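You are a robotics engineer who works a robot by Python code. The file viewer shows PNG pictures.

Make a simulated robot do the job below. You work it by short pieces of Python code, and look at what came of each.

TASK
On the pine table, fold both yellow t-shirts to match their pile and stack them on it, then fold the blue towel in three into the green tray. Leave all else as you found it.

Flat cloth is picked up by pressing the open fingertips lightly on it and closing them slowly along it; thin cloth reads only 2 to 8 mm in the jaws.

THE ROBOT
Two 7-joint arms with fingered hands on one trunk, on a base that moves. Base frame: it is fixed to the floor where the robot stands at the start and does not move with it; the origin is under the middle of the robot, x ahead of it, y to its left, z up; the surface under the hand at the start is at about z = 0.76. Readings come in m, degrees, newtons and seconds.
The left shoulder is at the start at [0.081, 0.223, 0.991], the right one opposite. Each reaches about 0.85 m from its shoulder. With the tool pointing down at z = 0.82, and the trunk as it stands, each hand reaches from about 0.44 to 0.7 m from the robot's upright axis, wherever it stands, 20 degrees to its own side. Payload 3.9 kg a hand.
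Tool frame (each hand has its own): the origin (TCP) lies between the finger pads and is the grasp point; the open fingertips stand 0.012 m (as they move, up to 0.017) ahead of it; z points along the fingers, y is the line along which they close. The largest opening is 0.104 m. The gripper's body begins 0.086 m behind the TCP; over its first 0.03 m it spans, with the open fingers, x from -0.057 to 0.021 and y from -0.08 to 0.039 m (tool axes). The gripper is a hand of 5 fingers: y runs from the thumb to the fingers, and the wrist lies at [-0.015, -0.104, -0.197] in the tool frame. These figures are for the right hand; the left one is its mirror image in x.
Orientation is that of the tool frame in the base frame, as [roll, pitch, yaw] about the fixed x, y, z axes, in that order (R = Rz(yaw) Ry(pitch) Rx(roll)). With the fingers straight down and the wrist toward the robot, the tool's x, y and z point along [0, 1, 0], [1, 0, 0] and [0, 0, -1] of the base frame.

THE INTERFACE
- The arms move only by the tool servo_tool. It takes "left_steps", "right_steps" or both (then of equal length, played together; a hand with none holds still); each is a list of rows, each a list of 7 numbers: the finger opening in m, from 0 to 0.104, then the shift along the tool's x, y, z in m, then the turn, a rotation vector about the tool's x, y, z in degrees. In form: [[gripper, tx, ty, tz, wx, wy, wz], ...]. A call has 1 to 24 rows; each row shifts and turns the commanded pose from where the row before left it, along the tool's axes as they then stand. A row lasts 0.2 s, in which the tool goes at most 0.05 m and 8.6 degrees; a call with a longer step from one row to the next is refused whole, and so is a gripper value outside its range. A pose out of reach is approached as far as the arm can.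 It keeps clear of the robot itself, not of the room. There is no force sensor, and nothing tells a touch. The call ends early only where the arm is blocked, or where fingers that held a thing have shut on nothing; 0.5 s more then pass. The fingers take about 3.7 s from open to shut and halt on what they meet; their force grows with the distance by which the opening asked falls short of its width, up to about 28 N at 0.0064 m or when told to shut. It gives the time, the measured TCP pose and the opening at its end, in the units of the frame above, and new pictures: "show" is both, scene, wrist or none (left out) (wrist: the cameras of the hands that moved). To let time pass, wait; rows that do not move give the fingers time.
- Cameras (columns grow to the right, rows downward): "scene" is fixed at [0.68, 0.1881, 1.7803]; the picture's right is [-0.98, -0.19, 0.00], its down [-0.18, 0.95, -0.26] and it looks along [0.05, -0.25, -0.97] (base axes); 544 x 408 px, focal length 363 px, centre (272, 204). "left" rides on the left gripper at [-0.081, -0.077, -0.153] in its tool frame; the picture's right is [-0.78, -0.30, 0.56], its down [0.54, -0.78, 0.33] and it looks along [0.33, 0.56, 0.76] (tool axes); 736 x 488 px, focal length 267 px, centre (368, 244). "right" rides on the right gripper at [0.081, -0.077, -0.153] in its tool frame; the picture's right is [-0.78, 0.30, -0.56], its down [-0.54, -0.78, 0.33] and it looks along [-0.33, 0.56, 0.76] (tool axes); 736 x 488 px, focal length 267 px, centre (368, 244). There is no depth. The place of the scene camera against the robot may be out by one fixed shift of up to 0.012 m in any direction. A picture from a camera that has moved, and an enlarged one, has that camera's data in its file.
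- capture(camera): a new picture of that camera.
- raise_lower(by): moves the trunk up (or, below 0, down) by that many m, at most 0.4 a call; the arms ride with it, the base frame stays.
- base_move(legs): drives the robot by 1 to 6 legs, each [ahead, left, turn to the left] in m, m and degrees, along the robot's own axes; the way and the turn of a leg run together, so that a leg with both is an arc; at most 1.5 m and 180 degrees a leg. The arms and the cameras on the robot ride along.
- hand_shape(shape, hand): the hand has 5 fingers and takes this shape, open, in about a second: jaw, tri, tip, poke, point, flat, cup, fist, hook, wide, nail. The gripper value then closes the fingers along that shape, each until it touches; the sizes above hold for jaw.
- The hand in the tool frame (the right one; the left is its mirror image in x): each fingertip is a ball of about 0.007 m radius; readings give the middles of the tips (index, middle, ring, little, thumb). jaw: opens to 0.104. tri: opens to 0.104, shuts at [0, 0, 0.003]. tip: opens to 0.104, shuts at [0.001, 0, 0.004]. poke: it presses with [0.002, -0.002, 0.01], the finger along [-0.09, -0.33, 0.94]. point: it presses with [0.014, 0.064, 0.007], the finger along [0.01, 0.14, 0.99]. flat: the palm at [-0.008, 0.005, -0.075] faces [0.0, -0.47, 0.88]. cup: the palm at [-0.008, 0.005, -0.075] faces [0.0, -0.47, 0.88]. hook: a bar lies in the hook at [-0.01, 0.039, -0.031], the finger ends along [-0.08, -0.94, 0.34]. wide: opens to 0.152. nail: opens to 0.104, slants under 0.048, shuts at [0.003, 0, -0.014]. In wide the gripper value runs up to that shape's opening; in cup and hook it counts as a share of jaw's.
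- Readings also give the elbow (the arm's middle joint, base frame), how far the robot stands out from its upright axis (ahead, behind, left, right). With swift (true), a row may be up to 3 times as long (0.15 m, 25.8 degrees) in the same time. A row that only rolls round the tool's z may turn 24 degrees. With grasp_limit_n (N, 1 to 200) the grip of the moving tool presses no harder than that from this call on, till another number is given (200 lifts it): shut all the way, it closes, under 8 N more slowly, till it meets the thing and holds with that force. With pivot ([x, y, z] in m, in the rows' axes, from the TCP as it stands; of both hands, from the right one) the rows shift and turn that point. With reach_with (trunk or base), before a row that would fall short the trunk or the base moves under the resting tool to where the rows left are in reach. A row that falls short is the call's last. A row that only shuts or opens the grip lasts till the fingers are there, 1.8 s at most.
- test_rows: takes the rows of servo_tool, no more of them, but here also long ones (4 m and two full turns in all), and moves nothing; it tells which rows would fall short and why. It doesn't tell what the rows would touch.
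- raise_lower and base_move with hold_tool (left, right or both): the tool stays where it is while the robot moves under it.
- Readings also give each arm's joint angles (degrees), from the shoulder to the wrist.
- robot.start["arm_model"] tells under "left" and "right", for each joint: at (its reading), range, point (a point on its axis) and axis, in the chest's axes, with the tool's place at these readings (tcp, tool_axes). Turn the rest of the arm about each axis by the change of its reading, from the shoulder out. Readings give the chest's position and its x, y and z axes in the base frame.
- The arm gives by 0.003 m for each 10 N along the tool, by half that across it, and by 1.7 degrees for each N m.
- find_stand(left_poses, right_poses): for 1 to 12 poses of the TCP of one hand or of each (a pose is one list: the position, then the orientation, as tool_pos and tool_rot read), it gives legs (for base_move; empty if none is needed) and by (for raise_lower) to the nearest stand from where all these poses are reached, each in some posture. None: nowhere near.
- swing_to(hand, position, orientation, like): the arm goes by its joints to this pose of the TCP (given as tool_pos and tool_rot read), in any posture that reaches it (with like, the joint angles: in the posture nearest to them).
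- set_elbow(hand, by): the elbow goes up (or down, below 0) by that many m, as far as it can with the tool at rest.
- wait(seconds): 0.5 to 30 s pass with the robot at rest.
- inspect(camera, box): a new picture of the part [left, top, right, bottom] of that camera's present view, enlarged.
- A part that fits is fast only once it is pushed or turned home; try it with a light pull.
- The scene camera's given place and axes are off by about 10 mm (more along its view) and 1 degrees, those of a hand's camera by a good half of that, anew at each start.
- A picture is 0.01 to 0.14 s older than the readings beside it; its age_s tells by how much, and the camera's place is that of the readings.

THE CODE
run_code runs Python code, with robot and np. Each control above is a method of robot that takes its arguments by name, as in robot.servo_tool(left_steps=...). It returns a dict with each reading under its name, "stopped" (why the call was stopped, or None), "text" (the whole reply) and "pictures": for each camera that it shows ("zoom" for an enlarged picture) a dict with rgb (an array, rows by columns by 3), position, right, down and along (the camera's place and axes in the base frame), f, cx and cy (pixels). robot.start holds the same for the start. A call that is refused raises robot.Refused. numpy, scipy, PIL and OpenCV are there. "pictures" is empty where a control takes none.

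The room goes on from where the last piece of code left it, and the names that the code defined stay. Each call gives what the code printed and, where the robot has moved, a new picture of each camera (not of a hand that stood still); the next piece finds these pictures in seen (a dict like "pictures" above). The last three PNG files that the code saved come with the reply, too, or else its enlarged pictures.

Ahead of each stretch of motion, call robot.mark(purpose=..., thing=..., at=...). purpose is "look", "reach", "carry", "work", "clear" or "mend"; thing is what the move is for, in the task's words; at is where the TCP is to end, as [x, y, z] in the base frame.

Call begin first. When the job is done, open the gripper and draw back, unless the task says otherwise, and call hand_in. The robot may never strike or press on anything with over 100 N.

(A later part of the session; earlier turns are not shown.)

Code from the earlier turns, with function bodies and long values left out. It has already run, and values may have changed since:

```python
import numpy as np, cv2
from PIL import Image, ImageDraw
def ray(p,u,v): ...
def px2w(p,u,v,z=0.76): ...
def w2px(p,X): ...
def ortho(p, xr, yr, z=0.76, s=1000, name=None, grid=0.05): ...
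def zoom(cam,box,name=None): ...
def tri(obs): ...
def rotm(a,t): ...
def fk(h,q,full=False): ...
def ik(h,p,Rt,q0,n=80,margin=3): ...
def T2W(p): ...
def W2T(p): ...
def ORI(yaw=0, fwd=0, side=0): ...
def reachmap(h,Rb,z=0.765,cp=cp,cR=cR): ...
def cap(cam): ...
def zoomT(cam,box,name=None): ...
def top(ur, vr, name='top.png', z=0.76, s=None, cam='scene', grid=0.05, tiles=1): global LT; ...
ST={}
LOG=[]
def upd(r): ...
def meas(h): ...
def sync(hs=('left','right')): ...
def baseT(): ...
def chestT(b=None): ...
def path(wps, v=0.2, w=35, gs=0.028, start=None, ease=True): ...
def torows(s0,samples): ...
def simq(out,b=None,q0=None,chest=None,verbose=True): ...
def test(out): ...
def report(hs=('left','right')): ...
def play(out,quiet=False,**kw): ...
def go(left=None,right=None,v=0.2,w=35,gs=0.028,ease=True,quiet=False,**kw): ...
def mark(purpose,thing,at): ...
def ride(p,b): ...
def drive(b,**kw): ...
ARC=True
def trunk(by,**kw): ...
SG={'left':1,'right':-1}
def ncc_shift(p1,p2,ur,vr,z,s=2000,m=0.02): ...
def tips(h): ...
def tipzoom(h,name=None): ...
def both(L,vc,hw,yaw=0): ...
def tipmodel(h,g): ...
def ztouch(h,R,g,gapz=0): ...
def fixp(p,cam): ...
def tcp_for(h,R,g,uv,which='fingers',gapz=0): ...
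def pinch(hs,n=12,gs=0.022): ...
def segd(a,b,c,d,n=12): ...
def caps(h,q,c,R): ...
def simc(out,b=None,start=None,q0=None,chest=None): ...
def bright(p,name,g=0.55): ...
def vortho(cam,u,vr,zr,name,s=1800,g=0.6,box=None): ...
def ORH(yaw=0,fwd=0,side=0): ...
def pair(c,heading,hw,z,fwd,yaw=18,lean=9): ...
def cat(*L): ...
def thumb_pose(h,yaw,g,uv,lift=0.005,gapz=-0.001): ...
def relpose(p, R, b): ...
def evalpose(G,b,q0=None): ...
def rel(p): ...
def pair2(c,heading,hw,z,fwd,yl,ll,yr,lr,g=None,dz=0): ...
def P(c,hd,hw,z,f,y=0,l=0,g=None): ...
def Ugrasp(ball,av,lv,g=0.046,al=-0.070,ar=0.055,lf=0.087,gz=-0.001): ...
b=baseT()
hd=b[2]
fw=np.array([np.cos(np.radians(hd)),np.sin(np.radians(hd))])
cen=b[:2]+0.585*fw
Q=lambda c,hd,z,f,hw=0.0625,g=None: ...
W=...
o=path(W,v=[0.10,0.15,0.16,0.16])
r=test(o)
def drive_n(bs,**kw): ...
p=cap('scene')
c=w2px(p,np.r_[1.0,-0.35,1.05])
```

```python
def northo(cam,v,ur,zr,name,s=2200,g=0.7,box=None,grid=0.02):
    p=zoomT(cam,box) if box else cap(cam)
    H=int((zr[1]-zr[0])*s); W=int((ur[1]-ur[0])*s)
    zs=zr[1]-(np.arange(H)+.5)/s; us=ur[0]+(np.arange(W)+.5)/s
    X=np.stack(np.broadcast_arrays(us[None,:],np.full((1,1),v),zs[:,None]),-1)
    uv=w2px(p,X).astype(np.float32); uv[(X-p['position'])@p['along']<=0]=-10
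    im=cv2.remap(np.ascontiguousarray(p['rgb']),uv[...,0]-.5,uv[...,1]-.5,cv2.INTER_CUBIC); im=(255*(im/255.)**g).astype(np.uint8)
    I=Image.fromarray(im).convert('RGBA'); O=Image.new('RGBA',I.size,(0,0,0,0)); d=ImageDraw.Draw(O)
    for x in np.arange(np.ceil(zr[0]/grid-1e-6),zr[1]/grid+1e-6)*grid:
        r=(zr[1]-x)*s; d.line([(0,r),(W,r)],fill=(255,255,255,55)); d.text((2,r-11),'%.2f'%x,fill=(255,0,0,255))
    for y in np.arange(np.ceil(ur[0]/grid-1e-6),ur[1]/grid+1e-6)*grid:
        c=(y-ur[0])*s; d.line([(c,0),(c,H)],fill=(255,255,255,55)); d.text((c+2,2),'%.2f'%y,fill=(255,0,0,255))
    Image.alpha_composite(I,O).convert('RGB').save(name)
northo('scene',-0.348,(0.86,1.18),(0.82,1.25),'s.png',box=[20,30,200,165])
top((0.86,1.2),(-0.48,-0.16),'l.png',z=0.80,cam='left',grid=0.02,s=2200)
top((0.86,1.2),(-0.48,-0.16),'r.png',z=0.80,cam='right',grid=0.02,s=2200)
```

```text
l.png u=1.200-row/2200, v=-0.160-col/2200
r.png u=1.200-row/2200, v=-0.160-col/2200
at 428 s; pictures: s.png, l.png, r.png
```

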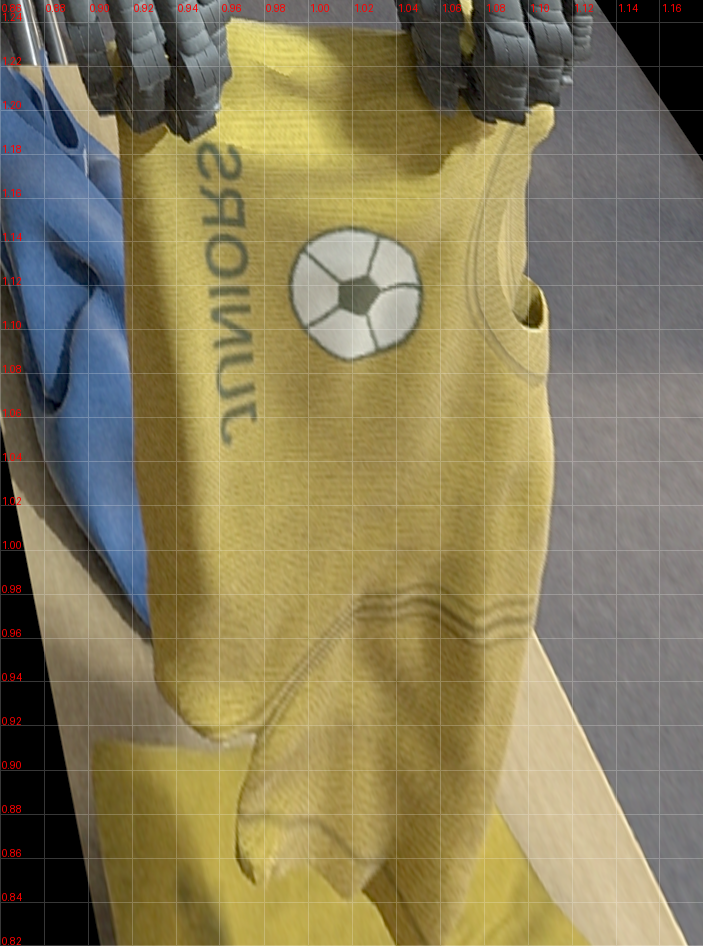

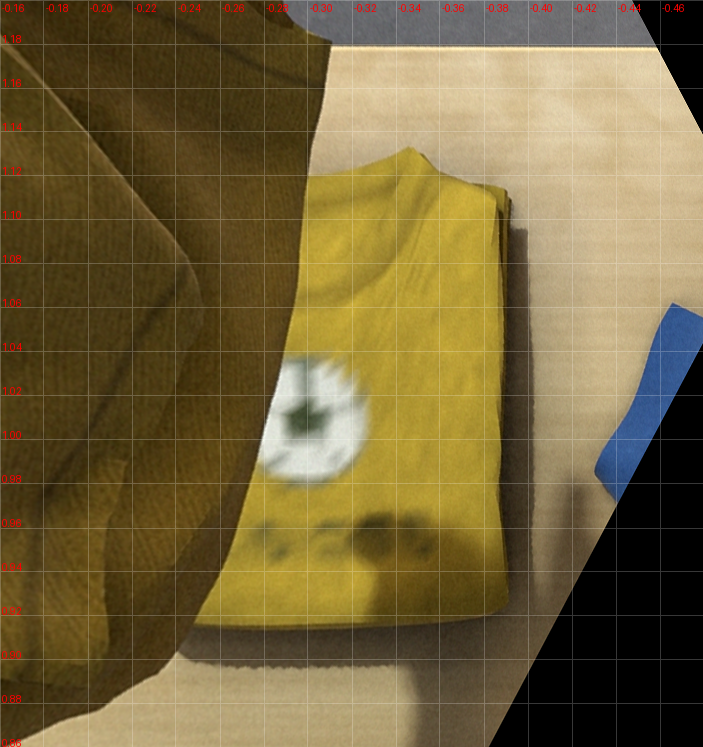

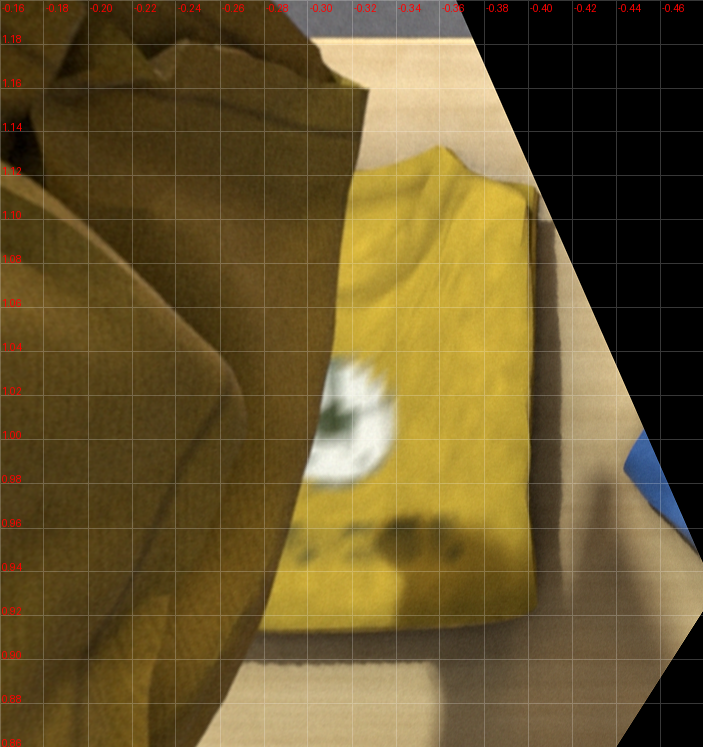

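```python
uc=1.000
Q=lambda v,z,f,g=None,hw=0.063,u=None: pair2((uc if u is None else u,v),90,hw,z,f,15,11,13,7,g)
W=cat(Q(-0.45,1.175,18),Q(-0.45,1.13,17),Q(-0.405,1.11,17),Q(-0.36,1.065,17),Q(-0.32,1.03,17),Q(-0.26,0.995,17),Q(-0.198,0.97,17))
o=path(W,v=[0.12,0.1,0.1,0.1,0.1,0.1,0.1])
simc(o); r=test(o)
if 'every row' in r['text']:
    mark('carry','first yellow t-shirt',(uc,-0.198,0.97))
    play(o)
    top((0.86,1.2),(-0.48,-0.16),'l.png',z=0.805,cam='left',grid=0.02,s=2200)
    top((0.86,1.2),(-0.48,-0.16),'r.png',z=0.805,cam='right',grid=0.02,s=2200)
    top((0.86,1.2),(-0.48,-0.12),'s.png',z=0.805,cam='scene',grid=0.02,s=2200)
```

```text
n 23 clear (np.float64(0.011), 'cam', 'cam', 22) low (np.float64(0.986), 'left', 'fore', 22)
   left bad [] min [111.  23. -75.  67.  65. -92.  34.] max [137.  35. -63. 107.  83. -59.  60.]
   right bad [] min [ 118.   21.  -88.   67. -111.   55. -140.] max [ 146.   35.  -75.  106.  -93.   87. -118.]
every row is in reach
left fingertips at the last pose, as now bent (base frame): [[0.966, -0.007, 0.97], [0.949, -0.006, 0.969], [0.932, -0.01, 0.97], [0.916, -0.009, 0.98], [0.96, -0.023, 0.968]]
right fingertips at the last pose, as now bent (base frame): [[1.072, 0.014, 0.969], [1.087, 0.019, 0.968], [1.104, 0.021, 0.969], [1.12, 0.025, 0.981], [1.082, -0.001, 0.967]]
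  left at [ 0.9385 -0.1973  0.9691] err [ 0.0015  0.0007 -0.0009] rot err 0.1 gap 0.0086 q [110  23 -74  68  66 -60  34]
  right at [ 1.0646 -0.1972  0.9693] err [ 0.0016  0.0008 -0.0007] rot err 0.4 gap 0.0062 q [ 118   21  -87   68 -111   56 -139]
  t 433.8 base [ 1.0029 -0.9464 89.5   ] chest z 1.0008 stopped None
l.png u=1.200-row/2200, v=-0.160-col/2200
r.png u=1.200-row/2200, v=-0.160-col/2200
s.png u=1.200-row/2200, v=-0.120-col/2200
at 434 s; pictures: scene, right, left, l.png, r.png, s.png
```

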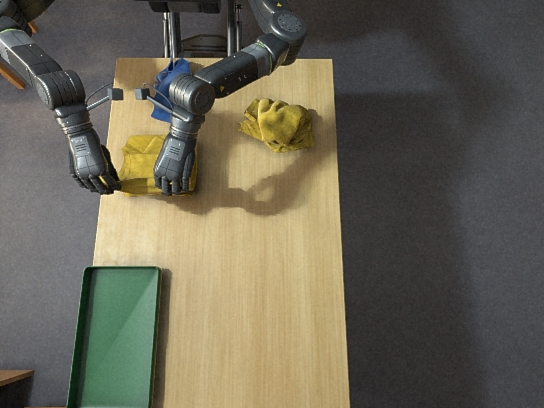

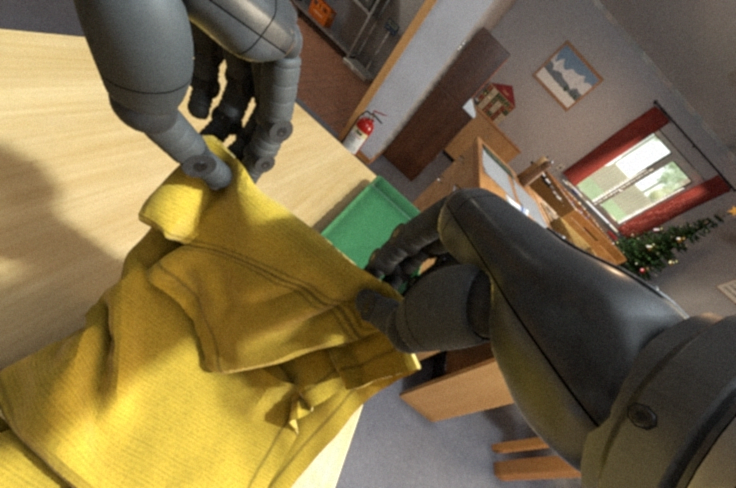

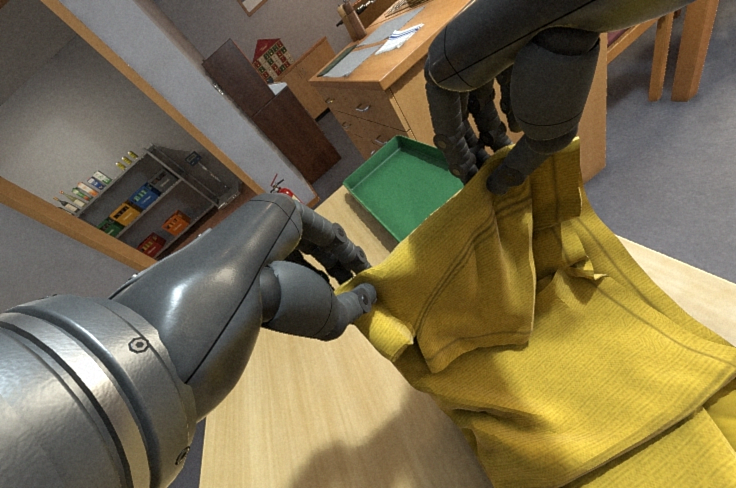

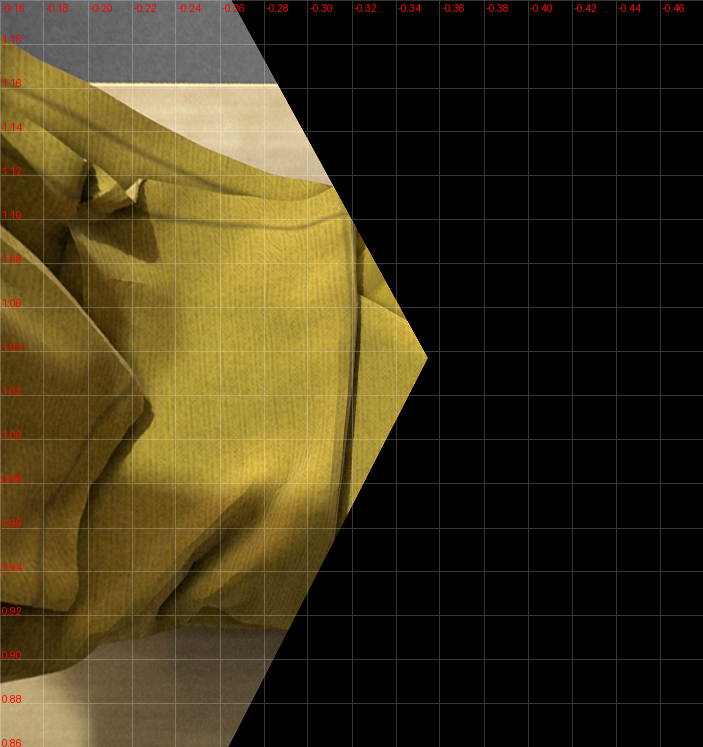

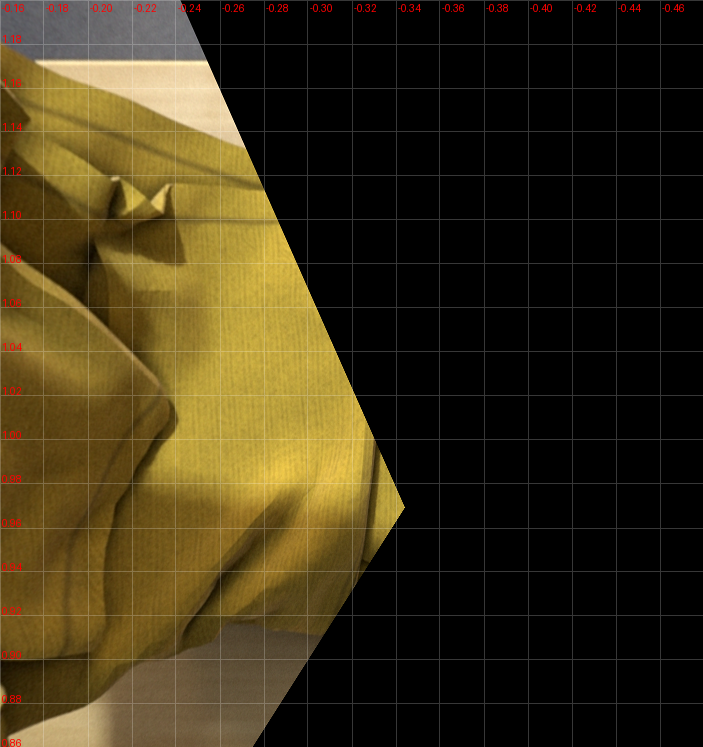

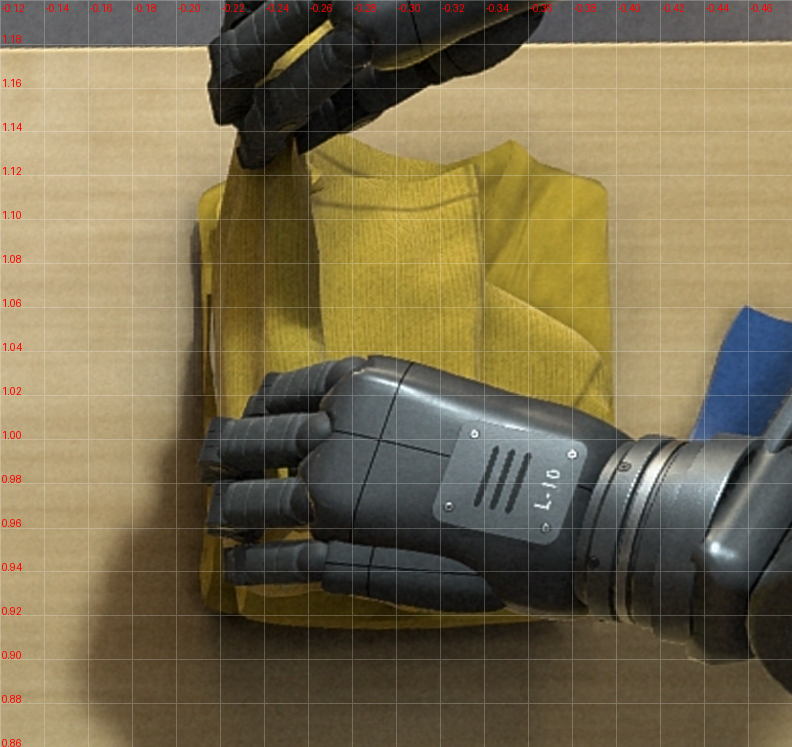

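```python
W=cat(Q(-0.148,0.968,23))
o=path(W,v=0.07)
simc(o); r=test(o)
if 'every row' in r['text']:
    mark('work','first yellow t-shirt',(uc,-0.148,0.968))
    play(o)
    top((0.86,1.2),(-0.42,-0.1),'l.png',z=0.812,cam='left',grid=0.02,s=2200)
    top((0.86,1.2),(-0.42,-0.1),'r.png',z=0.812,cam='right',grid=0.02,s=2200)
    top((0.86,1.2),(-0.46,-0.1),'s.png',z=0.812,cam='scene',grid=0.02,s=2200)
```

```text
n 5 clear (np.float64(0.011), 'cam', 'cam', 4) low (np.float64(0.977), 'left', 'fore', 4)
   left bad [] min [109.  19. -74.  57.  64. -59.  27.] max [110.  23. -74.  67.  65. -51.  33.]
   right bad [] min [ 115.   16.  -87.   56. -113.   47. -145.] max [ 118.   20.  -87.   66. -111.   55. -141.]
every row is in reach
left fingertips at the last pose, as now bent (base frame): [[0.956, 0.042, 0.969], [0.94, 0.043, 0.969], [0.923, 0.039, 0.97], [0.907, 0.039, 0.98], [0.951, 0.025, 0.965]]
right fingertips at the last pose, as now bent (base frame): [[1.063, 0.063, 0.969], [1.078, 0.069, 0.968], [1.095, 0.07, 0.969], [1.111, 0.073, 0.981], [1.073, 0.049, 0.965]]
  left at [ 0.9387 -0.1471  0.968 ] err [0.0017 0.0009 0.    ] rot err 0.2 gap 0.0088 q [110  19 -75  57  65 -51  28]
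  right at [ 1.0645 -0.1466  0.9677] err [ 0.0015  0.0014 -0.0003] rot err 0.2 gap 0.0062 q [ 116   16  -87   56 -113   47 -145]
  t 435.3 base [ 1.0029 -0.9464 89.5   ] chest z 1.0007 stopped None
l.png u=1.200-row/2200, v=-0.100-col/2200
r.png u=1.200-row/2200, v=-0.100-col/2200
s.png u=1.200-row/2200, v=-0.100-col/2200
at 436 s; pictures: scene, right, left, l.png, r.png, s.png
```

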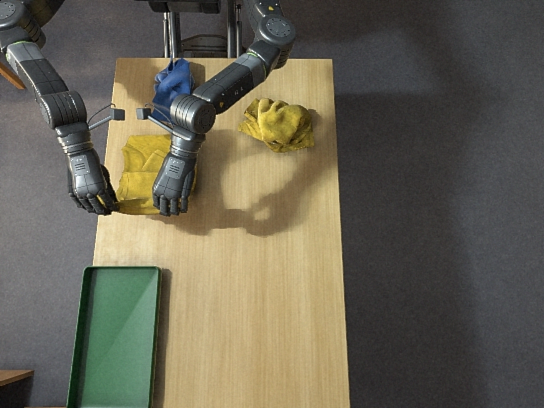

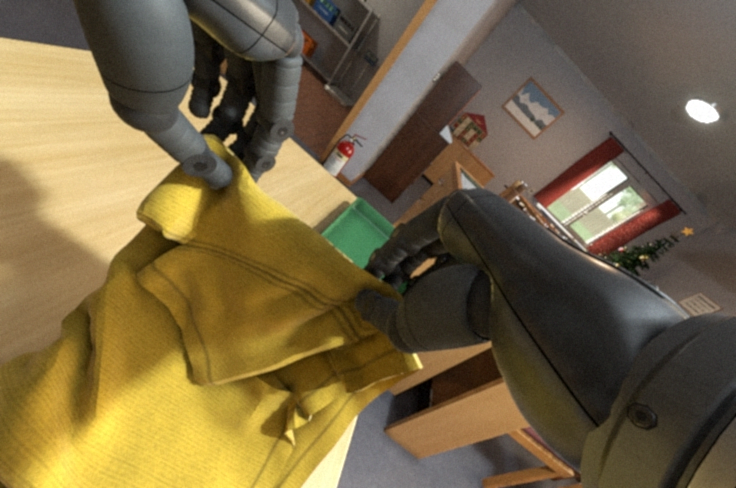

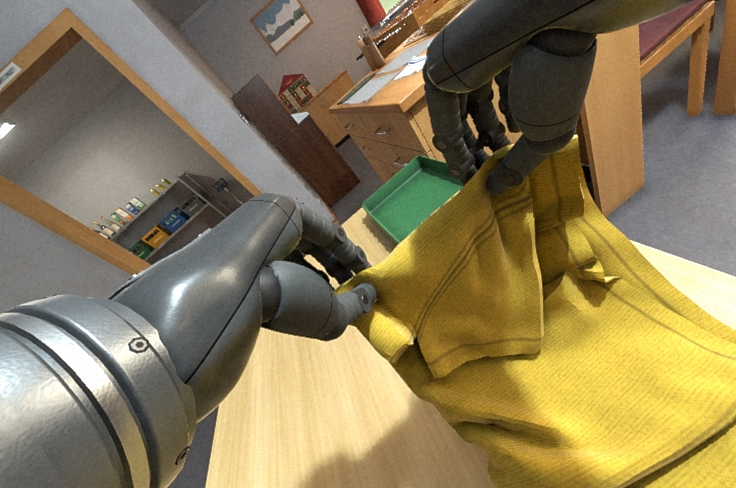

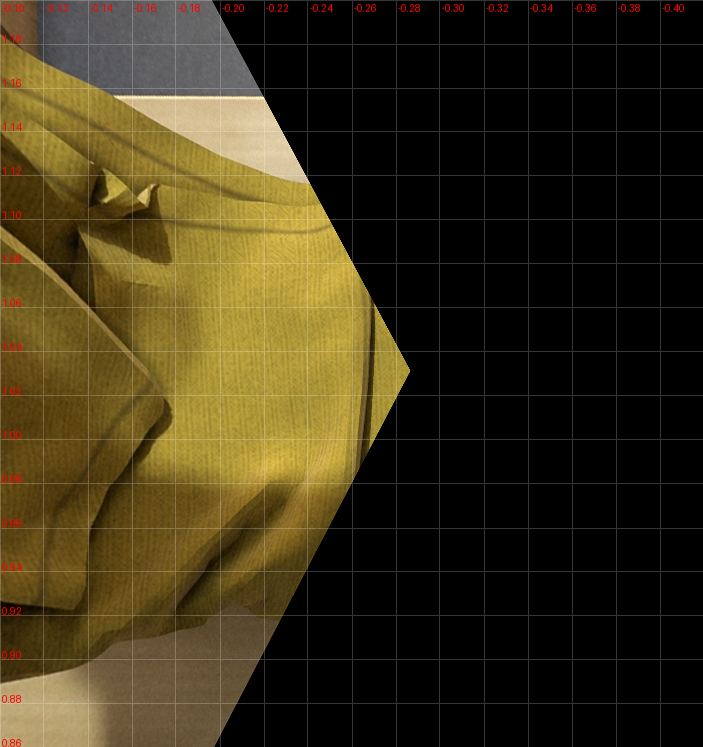

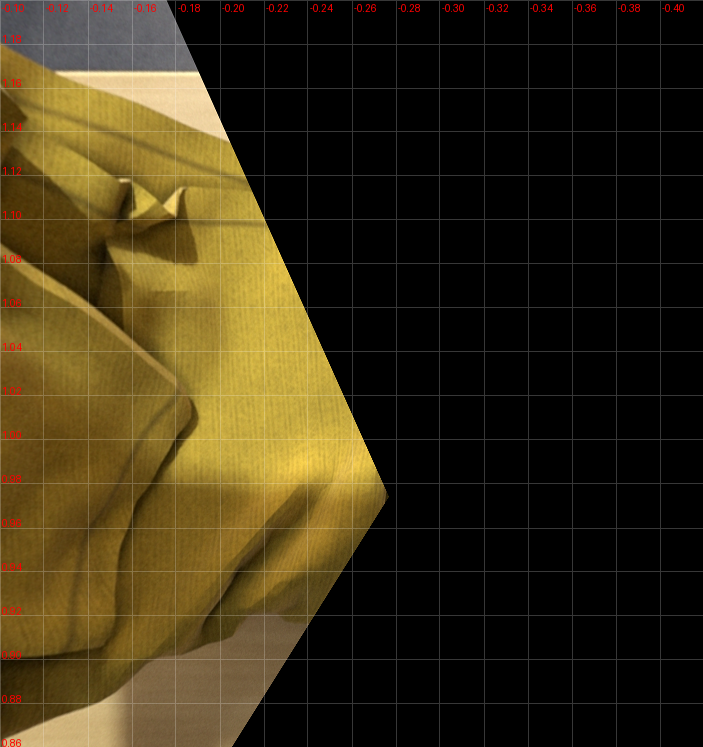

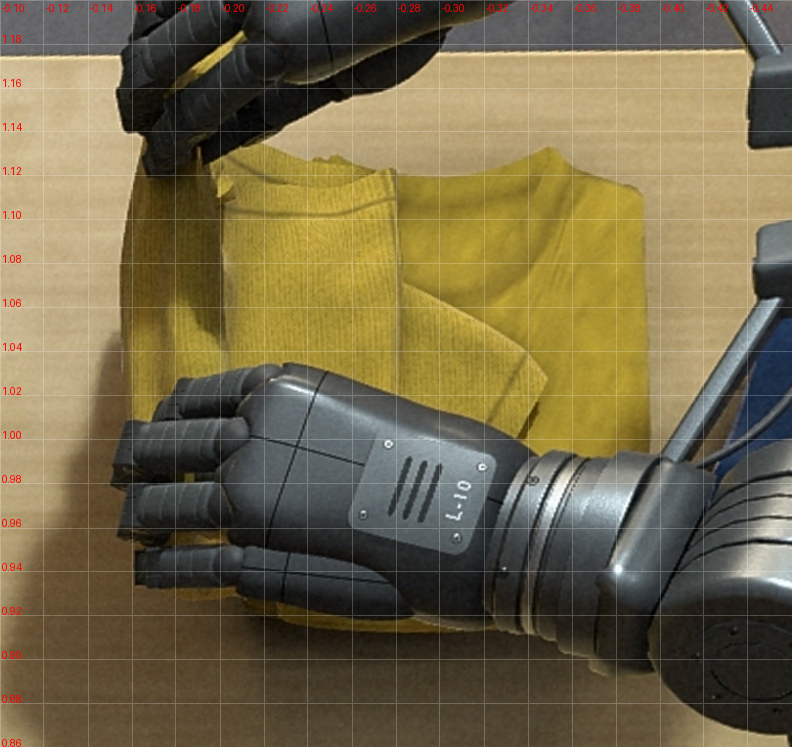

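```python
PL=cap('left'); PR=cap('right')
for n,(x,y) in {'flap nose tip':((391,359),(141,218)),'armpit':((414,341),(187,243)),'sleeve low':((438,379),(139,272)),'sleeve tip':((541,352),(194,383)),'hem corner':((581,214),(422,366))}.items():
    X,e=tri([(PL,*x),(PR,*y)]); print(n,(X-[uc,-0.147,0.968]).round(3),np.round(e,4))
for f in(35,42,48):
    W=cat(Q(-0.22,0.978,25),Q(-0.275,0.955,30),Q(-0.32,0.90,f-4),Q(-0.35,0.852,f),Q(-0.385,0.832,f))
    o=path(W,v=0.1); simc(o)
```

```text
flap nose tip [-0.074 -0.032 -0.036] [0.0043 0.0043]
armpit [-0.06  -0.005 -0.069] [0.0018 0.0018]
sleeve low [-0.061 -0.038 -0.077] [0.0025 0.0025]
sleeve tip [ 0.012 -0.05  -0.121] [0.005 0.005]
hem corner [ 0.004 -0.136  0.104] [0.0208 0.0208]
n 17 clear (np.float64(0.002), 'cam', 'cam', 16) low (np.float64(0.865), 'left', 'wrist', 16)
   left bad [] min [ 88.  20. -83.  60.  11. -68.  30.] max [110.  45. -75. 129.  63. -51.  78.]
   right bad [(13, 0.005), (14, 0.012), (15, 0.016), (16, 0.018)] min [ 107.   18. -128.   59. -161.   48. -143.] max [ 132.   39.  -88.  127. -114.   66.  -65.]
n 17 clear (np.float64(-0.017), 'cam', 'cam', 16) low (np.float64(0.848), 'left', 'wrist', 16)
   left bad [] min [ 83.  20. -83.  60.  -2. -67.  30.] max [110.  45. -75. 130.  63. -51.  80.]
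   right bad [(11, 0.007), (12, 0.019), (13, 0.029), (14, 0.033), (15, 0.034), (16, 0.034)] min [ 109.    7. -144.   59. -161.   48. -143.] max [ 145.   38.  -88.  128. -114.   73.  -39.]
n 17 clear (np.float64(-0.023), 'cam', 'cam', 16) low (np.float64(0.833), 'left', 'wrist', 16)
   left bad [] min [ 80.  20. -84.  60. -12. -67.  30.] max [110.  45. -75. 130.  63. -51.  81.]
   right bad [(10, 0.015), (11, 0.029), (12, 0.036), (13, 0.042), (14, 0.045), (15, 0.045), (16, 0.044)] min [ 110.    3. -144.   59. -161.   48. -143.] max [ 147.   38.  -88.  128. -114.   82.  -37.]
at 436 s; pictures: none, as the robot has not moved
```

```python
def Q2(v,z,fl,fr,g=None,hw=0.063,u=None,yl=15,ll=11,yr=13,lr=7):
    A=pair2((uc if u is None else u,v),90,hw,z,fl,yl,ll,yr,lr,g); B_=pair2((uc if u is None else u,v),90,hw,z,fr,yl,ll,yr,lr,g)
    return {'left':A['left'],'right':B_['right']}
W=cat(Q2(-0.22,0.976,25,24),Q2(-0.27,0.946,30,25),Q2(-0.305,0.891,37,26),Q2(-0.328,0.848,41,26),Q2(-0.355,0.835,41,26),Q2(-0.383,0.831,40,26))
o=path(W,v=[0.1,0.1,0.09,0.08,0.06,0.05])
simc(o); r=test(o)
```

```text
n 20 clear (np.float64(0.011), 'cam', 'cam', 4) low (np.float64(0.852), 'left', 'wrist', 18)
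   left bad [] min [ 84.  21. -82.  61.   2. -67.  30.] max [110.  45. -75. 129.  63. -51.  78.]
   right bad [] min [ 104.   18.  -95.   60. -155.   48. -142.] max [ 118.   40.  -88.  125. -114.   69.  -96.]
every row is in reach
left fingertips at the last pose, as now bent (base frame): [[1.0, -0.19, 0.835], [0.983, -0.188, 0.836], [0.966, -0.193, 0.836], [0.951, -0.196, 0.847], [0.994, -0.204, 0.827]]
right fingertips at the last pose, as now bent (base frame): [[1.106, -0.168, 0.831], [1.121, -0.162, 0.832], [1.139, -0.161, 0.833], [1.154, -0.158, 0.844], [1.116, -0.182, 0.828]]
at 436 s; pictures: scene
```

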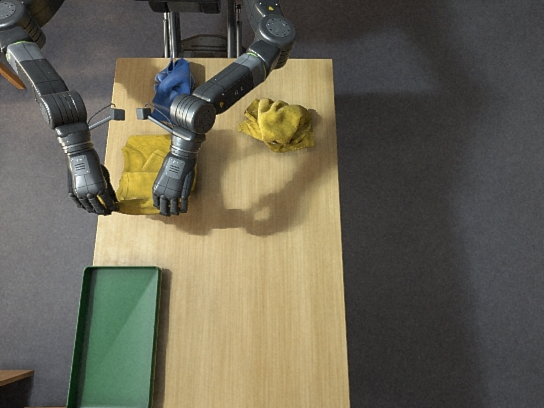

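```python
mark('work','first yellow t-shirt',(uc,-0.383,0.831))
play(o)
top((0.86,1.2),(-0.48,-0.14),'s.png',z=0.82,cam='scene',grid=0.02,s=2600)
bright(zoomT('left',[300,130,700,488]),'l.png'); bright(zoomT('right',[36,130,436,488]),'r.png')
```

```text
left at [ 0.9371 -0.3822  0.8311] err [0.0001 0.0008 0.0001] rot err 0.1 gap 0.0088 q [ 83  45 -81 130   2 -67  78]
  right at [ 1.0637 -0.3815  0.8301] err [ 0.0007  0.0015 -0.0009] rot err 0.3 gap 0.0062 q [ 104   40  -95  124 -155   69  -96]
  t 440.2 base [ 1.0029 -0.9463 89.5   ] chest z 1.001 stopped None
s.png u=1.200-row/2600, v=-0.140-col/2600
at 441 s; pictures: scene, right, left, s.png, l.png, r.png
```

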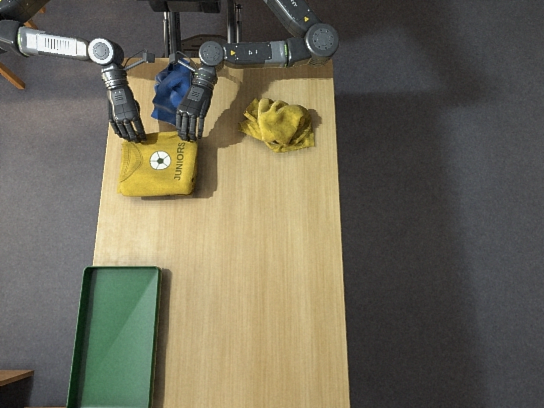

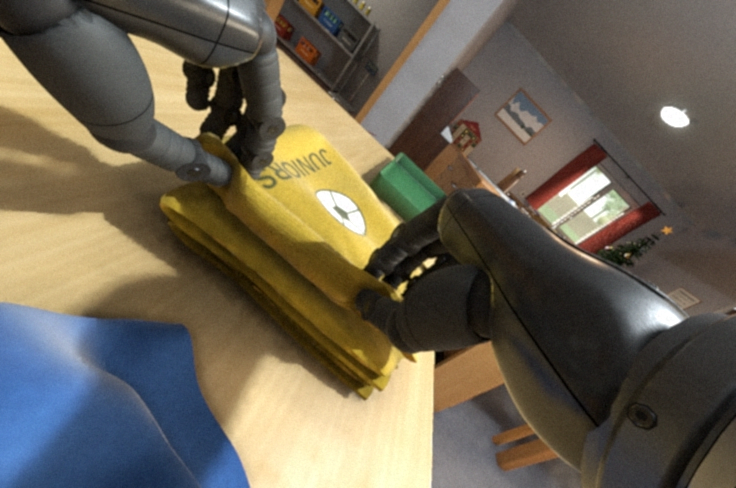

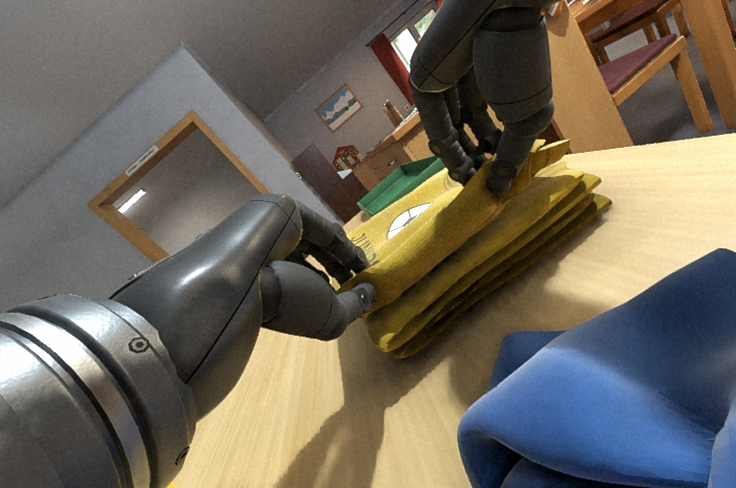

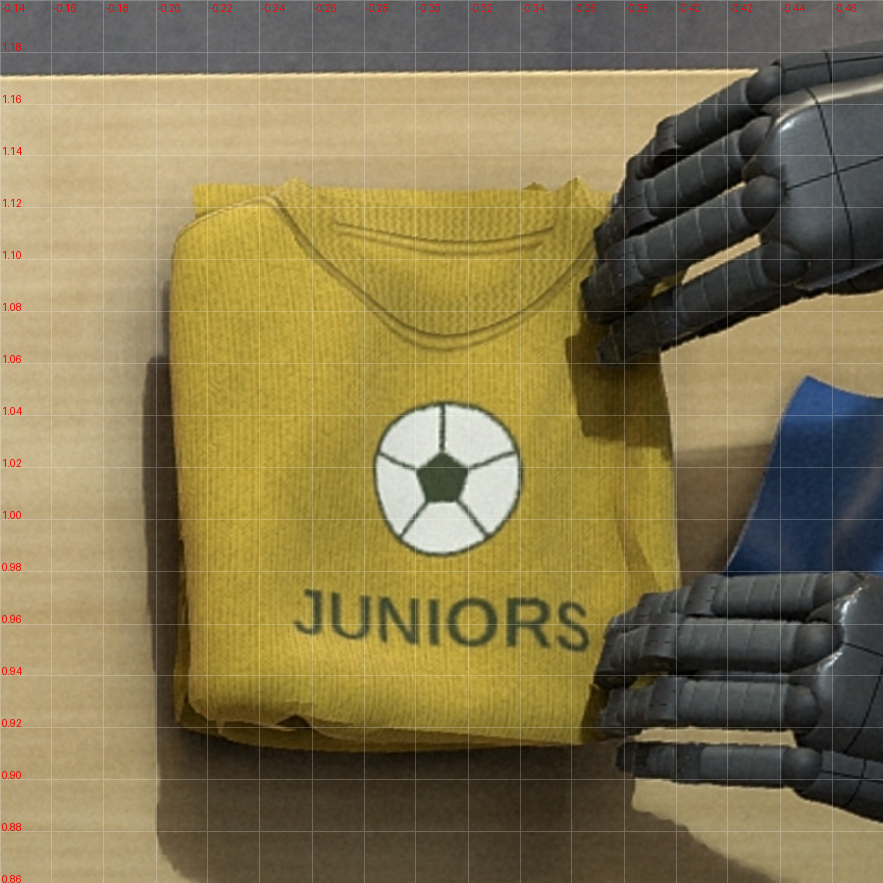

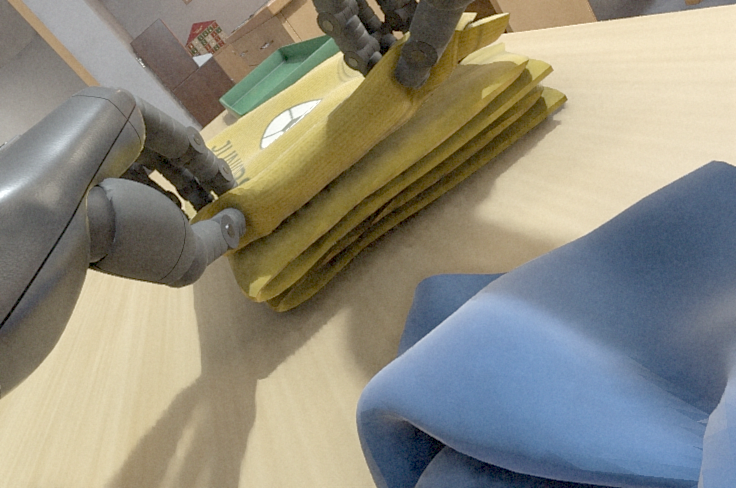

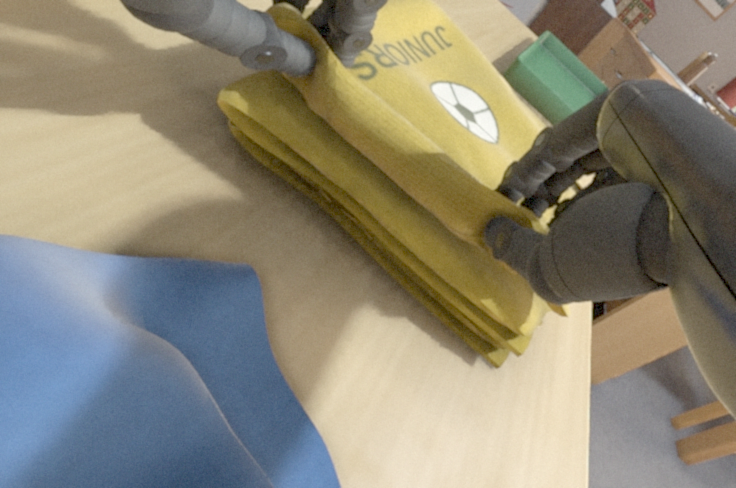

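```python
W=cat(Q2(-0.394,0.830,33,22,0.028),Q2(-0.408,0.835,26,18,0.03),Q2(-0.42,0.875,18,14,0.04,0.07),Q2(-0.44,0.94,10,10,0.046,0.10,None,10,6,8,4))
o=path(W,v=[0.05,0.05,0.1,0.15])
simc(o); r=test(o)
if 'every row' in r['text']:
    mark('clear','first yellow t-shirt',(uc,-0.44,0.94))
    play(o)
    top((0.86,1.2),(-0.48,-0.14),'s.png',z=0.82,cam='scene',grid=0.02,s=2600)
    bright(zoomT('left',[300,130,700,488]),'l.png'); bright(zoomT('right',[36,130,436,488]),'r.png')
```

```text
n 13 clear (np.float64(0.015), 'cam', 'cam', 7) low (np.float64(0.853), 'left', 'wrist', 0)
   left bad [] min [ 83.  44. -81. 126.   3. -89.  69.] max [108.  45. -68. 130.  63. -67.  77.]
   right bad [] min [ 104.   40.  -95.  124. -155.   69. -105.] max [ 122.   43.  -84.  126. -113.   82.  -96.]
every row is in reach
left fingertips at the last pose, as now bent (base frame): [[0.973, -0.251, 0.938], [0.956, -0.251, 0.938], [0.939, -0.257, 0.94], [0.924, -0.257, 0.951], [0.968, -0.268, 0.939]]
right fingertips at the last pose, as now bent (base frame): [[1.154, -0.216, 0.937], [1.17, -0.212, 0.937], [1.187, -0.212, 0.94], [1.202, -0.208, 0.951], [1.163, -0.232, 0.938]]
  left at [ 0.9003 -0.4391  0.9397] err [ 0.0003  0.0009 -0.0003] rot err 0.3 gap 0.0442 q [109  44 -68 126  64 -89  70]
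  right at [ 1.1007 -0.4391  0.9394] err [ 0.0007  0.0009 -0.0006] rot err 0.1 gap 0.0458 q [ 123   44  -84  125 -113   82 -104]
  t 447.0 base [ 1.0029 -0.9464 89.5   ] chest z 0.9993 stopped None
s.png u=1.200-row/2600, v=-0.140-col/2600
at 447 s; pictures: scene, right, left, s.png, l.png, r.png
```

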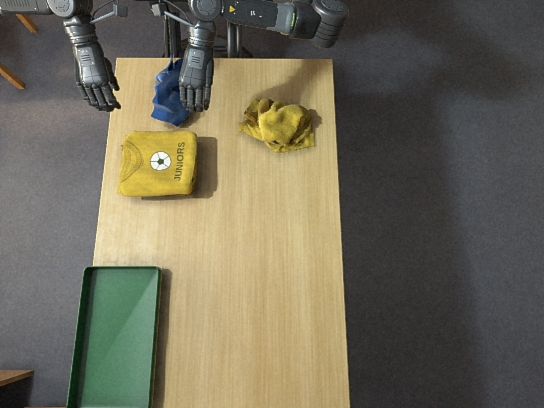

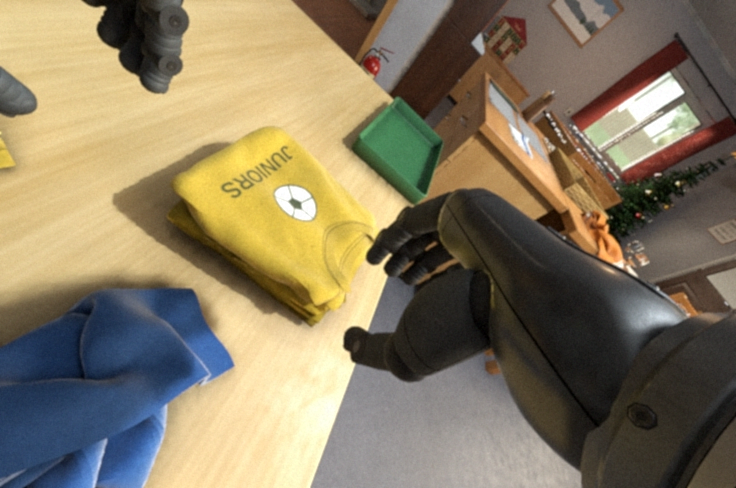

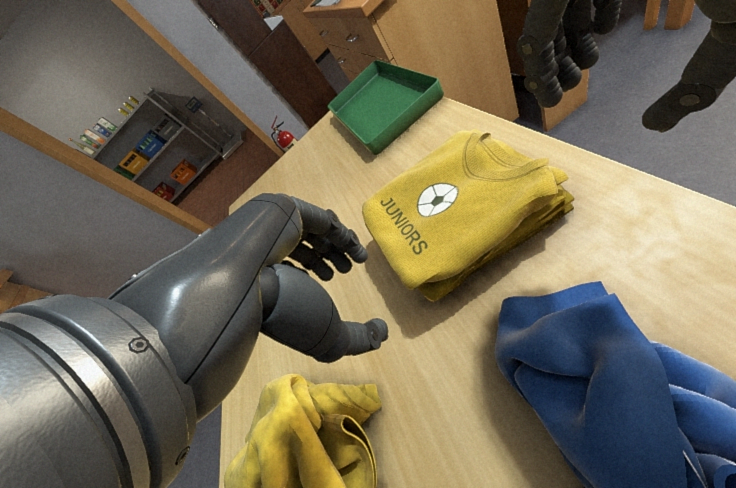

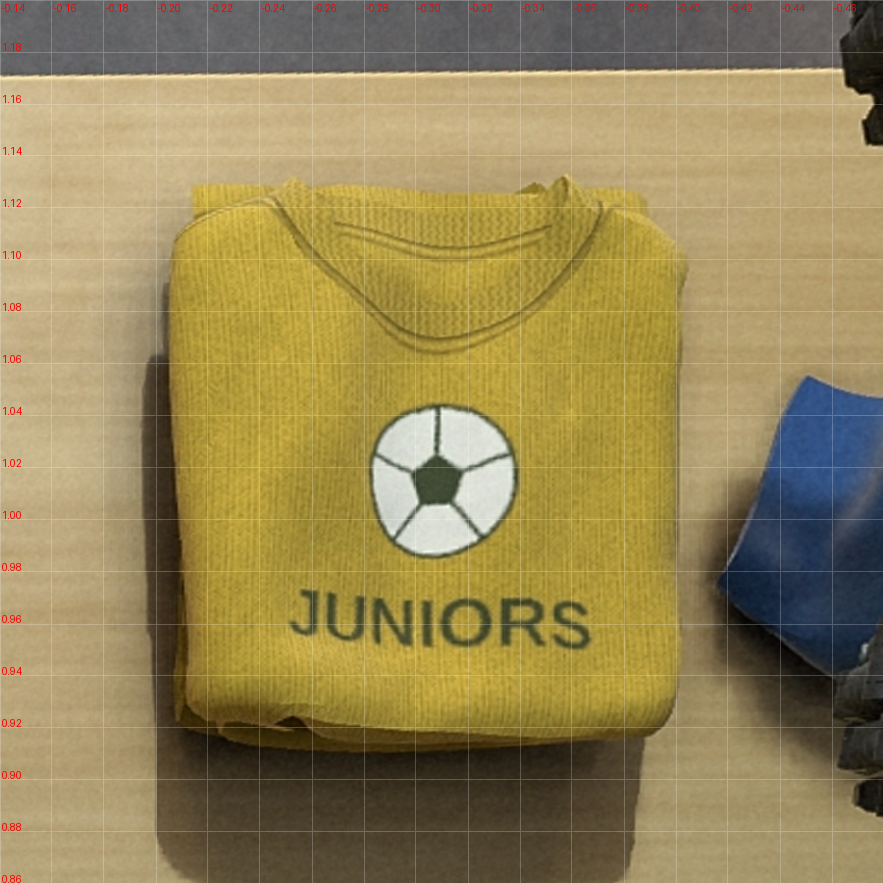

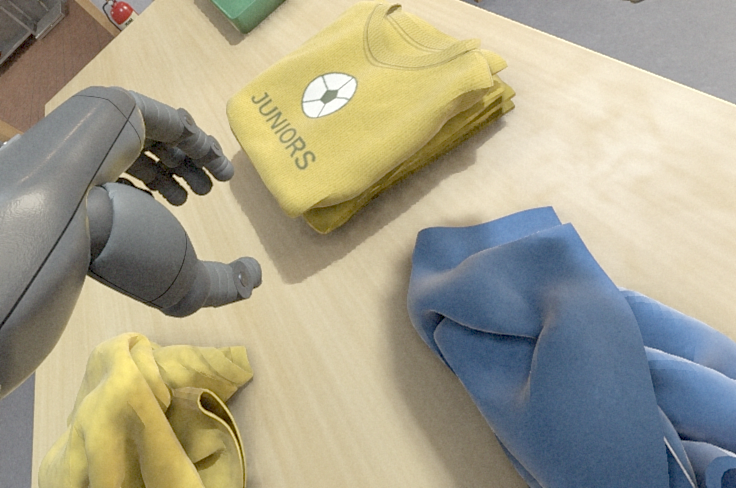

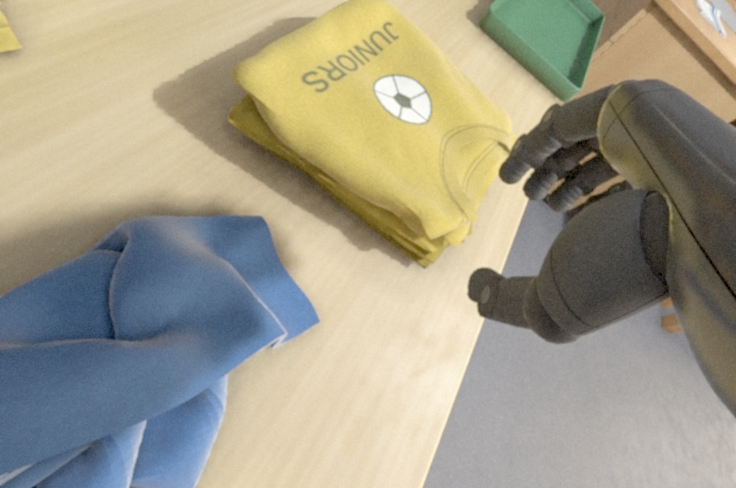

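```python
p=cap('scene'); c=w2px(p,np.r_[0.69,-0.45,0.79]); print(c)
top((0.54,0.84),(-0.6,-0.3),'s.png',z=0.78,grid=0.02,s=3400,tiles=2)
bright(zoomT('left',[200,350,420,488]),'l.png')
pl=cap('left'); ps=cap('scene')
print('ball',tri([(pl,437,200),(cap('right'),296,202)]), tri([(pl,437,200),(ps,160.7,161)]))
```

```text
[275.5169 121.0242]
s.png u=0.840-row/3400, v=-0.300-col/3400
ball (array([ 1.0064, -0.2933,  0.8192]), [0.0013088941091964116, 0.0013088941091965105]) (array([ 1.0069, -0.3046,  0.8337]), [0.003259963412385982, 0.0032599634123860544])
at 447 s; pictures: s.png, l.png
```

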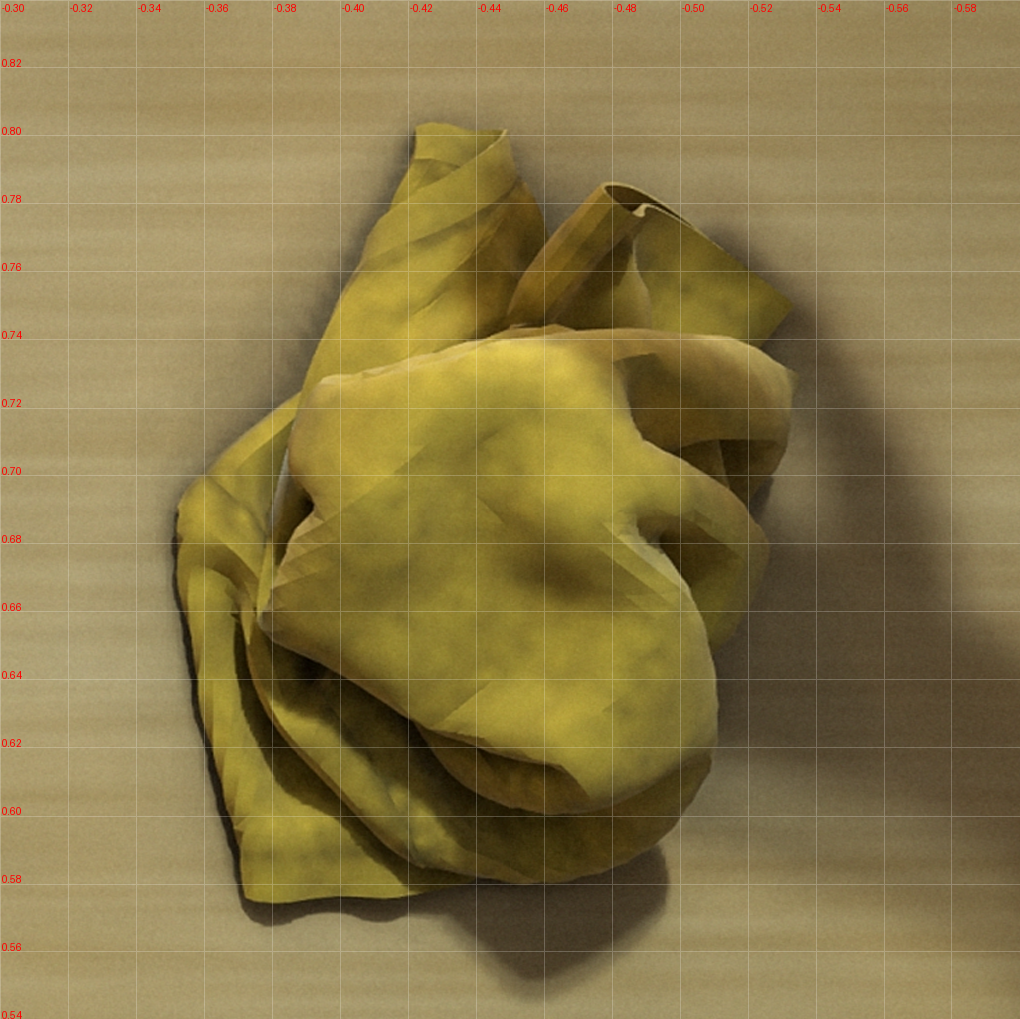

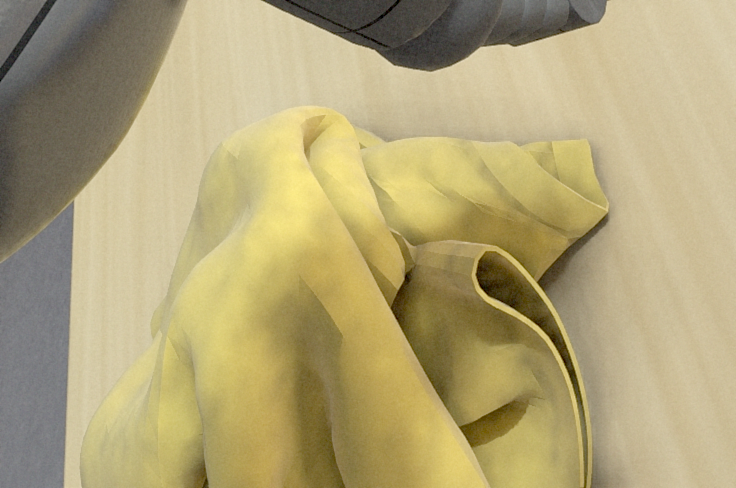

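```python
B=(0.37,-0.91,56)
tg={'left':(np.array([0.585,-0.395,0.91]),ORH(45,0,-4)),'right':(np.array([0.755,-0.53,0.91]),ORH(60,0,2))}
pre={h:relpose(tg[h][0],tg[h][1],B) for h in SG}; print(pre['left'][0],pre['right'][0])
o=path({h:[(pre[h][0],pre[h][1],0.042)] for h in SG},v=0.2)
simc(o); r=test(o)
if 'every row' in r['text']:
    mark('reach','second yellow t-shirt',(0.76,-0.5,0.78))
    play(o); drive(B); report()
    top((0.53,0.73),(-0.5,-0.3),'l.png',z=0.768,cam='left',grid=0.02,s=4000)
    top((0.66,0.86),(-0.6,-0.4),'r.png',z=0.775,cam='right',grid=0.02,s=4000)
```

```text
[ 0.898  -0.3982  0.91  ] [ 1.1142 -0.417   0.91  ]
n 2 clear (np.float64(0.048), 'cam', 'cam', 0) low (np.float64(0.962), 'left', 'fore', 1)
   left bad [] min [107.  41. -71. 111.  66. -87.  59.] max [108.  43. -70. 119.  69. -86.  64.]
   right bad [] min [ 120.   41.  -86.  115. -110.   83. -109.] max [ 121.   42.  -85.  120. -108.   83. -107.]
every row is in reach
left fingertips at the last pose, as now bent (base frame): [[0.963, -0.193, 0.906], [0.946, -0.193, 0.905], [0.93, -0.193, 0.908], [0.914, -0.19, 0.919], [0.956, -0.254, 0.907]]
right fingertips at the last pose, as now bent (base frame): [[1.16, -0.174, 0.906], [1.176, -0.17, 0.905], [1.192, -0.166, 0.908], [1.207, -0.16, 0.92], [1.181, -0.232, 0.907]]
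  left at [ 0.8988 -0.3964  0.9099] err [ 0.0009  0.0019 -0.0001] rot err 0.2 gap 0.0414 q [106  40 -70 111  69 -87  59]
  right at [ 1.1155 -0.4157  0.9099] err [ 0.0013  0.0013 -0.0001] rot err 0.2 gap 0.0426 q [ 121   41  -87  115 -108   83 -108]
  t 448.6 base [ 1.0029 -0.9464 89.5   ] chest z 1.0005 stopped None
base [ 0.3681 -0.9036 55.5   ] None
  left at [ 0.5897 -0.3928  0.9096] err [0. 0. 0.] rot err 0.0 gap 0.0414 q [106  40 -70 111  69 -87  59]
  right at [ 0.7589 -0.5296  0.91  ] err [0. 0. 0.] rot err 0.0 gap 0.0426 q [ 121   41  -87  115 -108   83 -108]
  t 452.5 base [ 0.3681 -0.9036 55.5   ] chest z 1.0005 stopped None
l.png u=0.730-row/4000, v=-0.300-col/4000
r.png u=0.860-row/4000, v=-0.400-col/4000
at 453 s; pictures: scene, right, left, l.png, r.png
```

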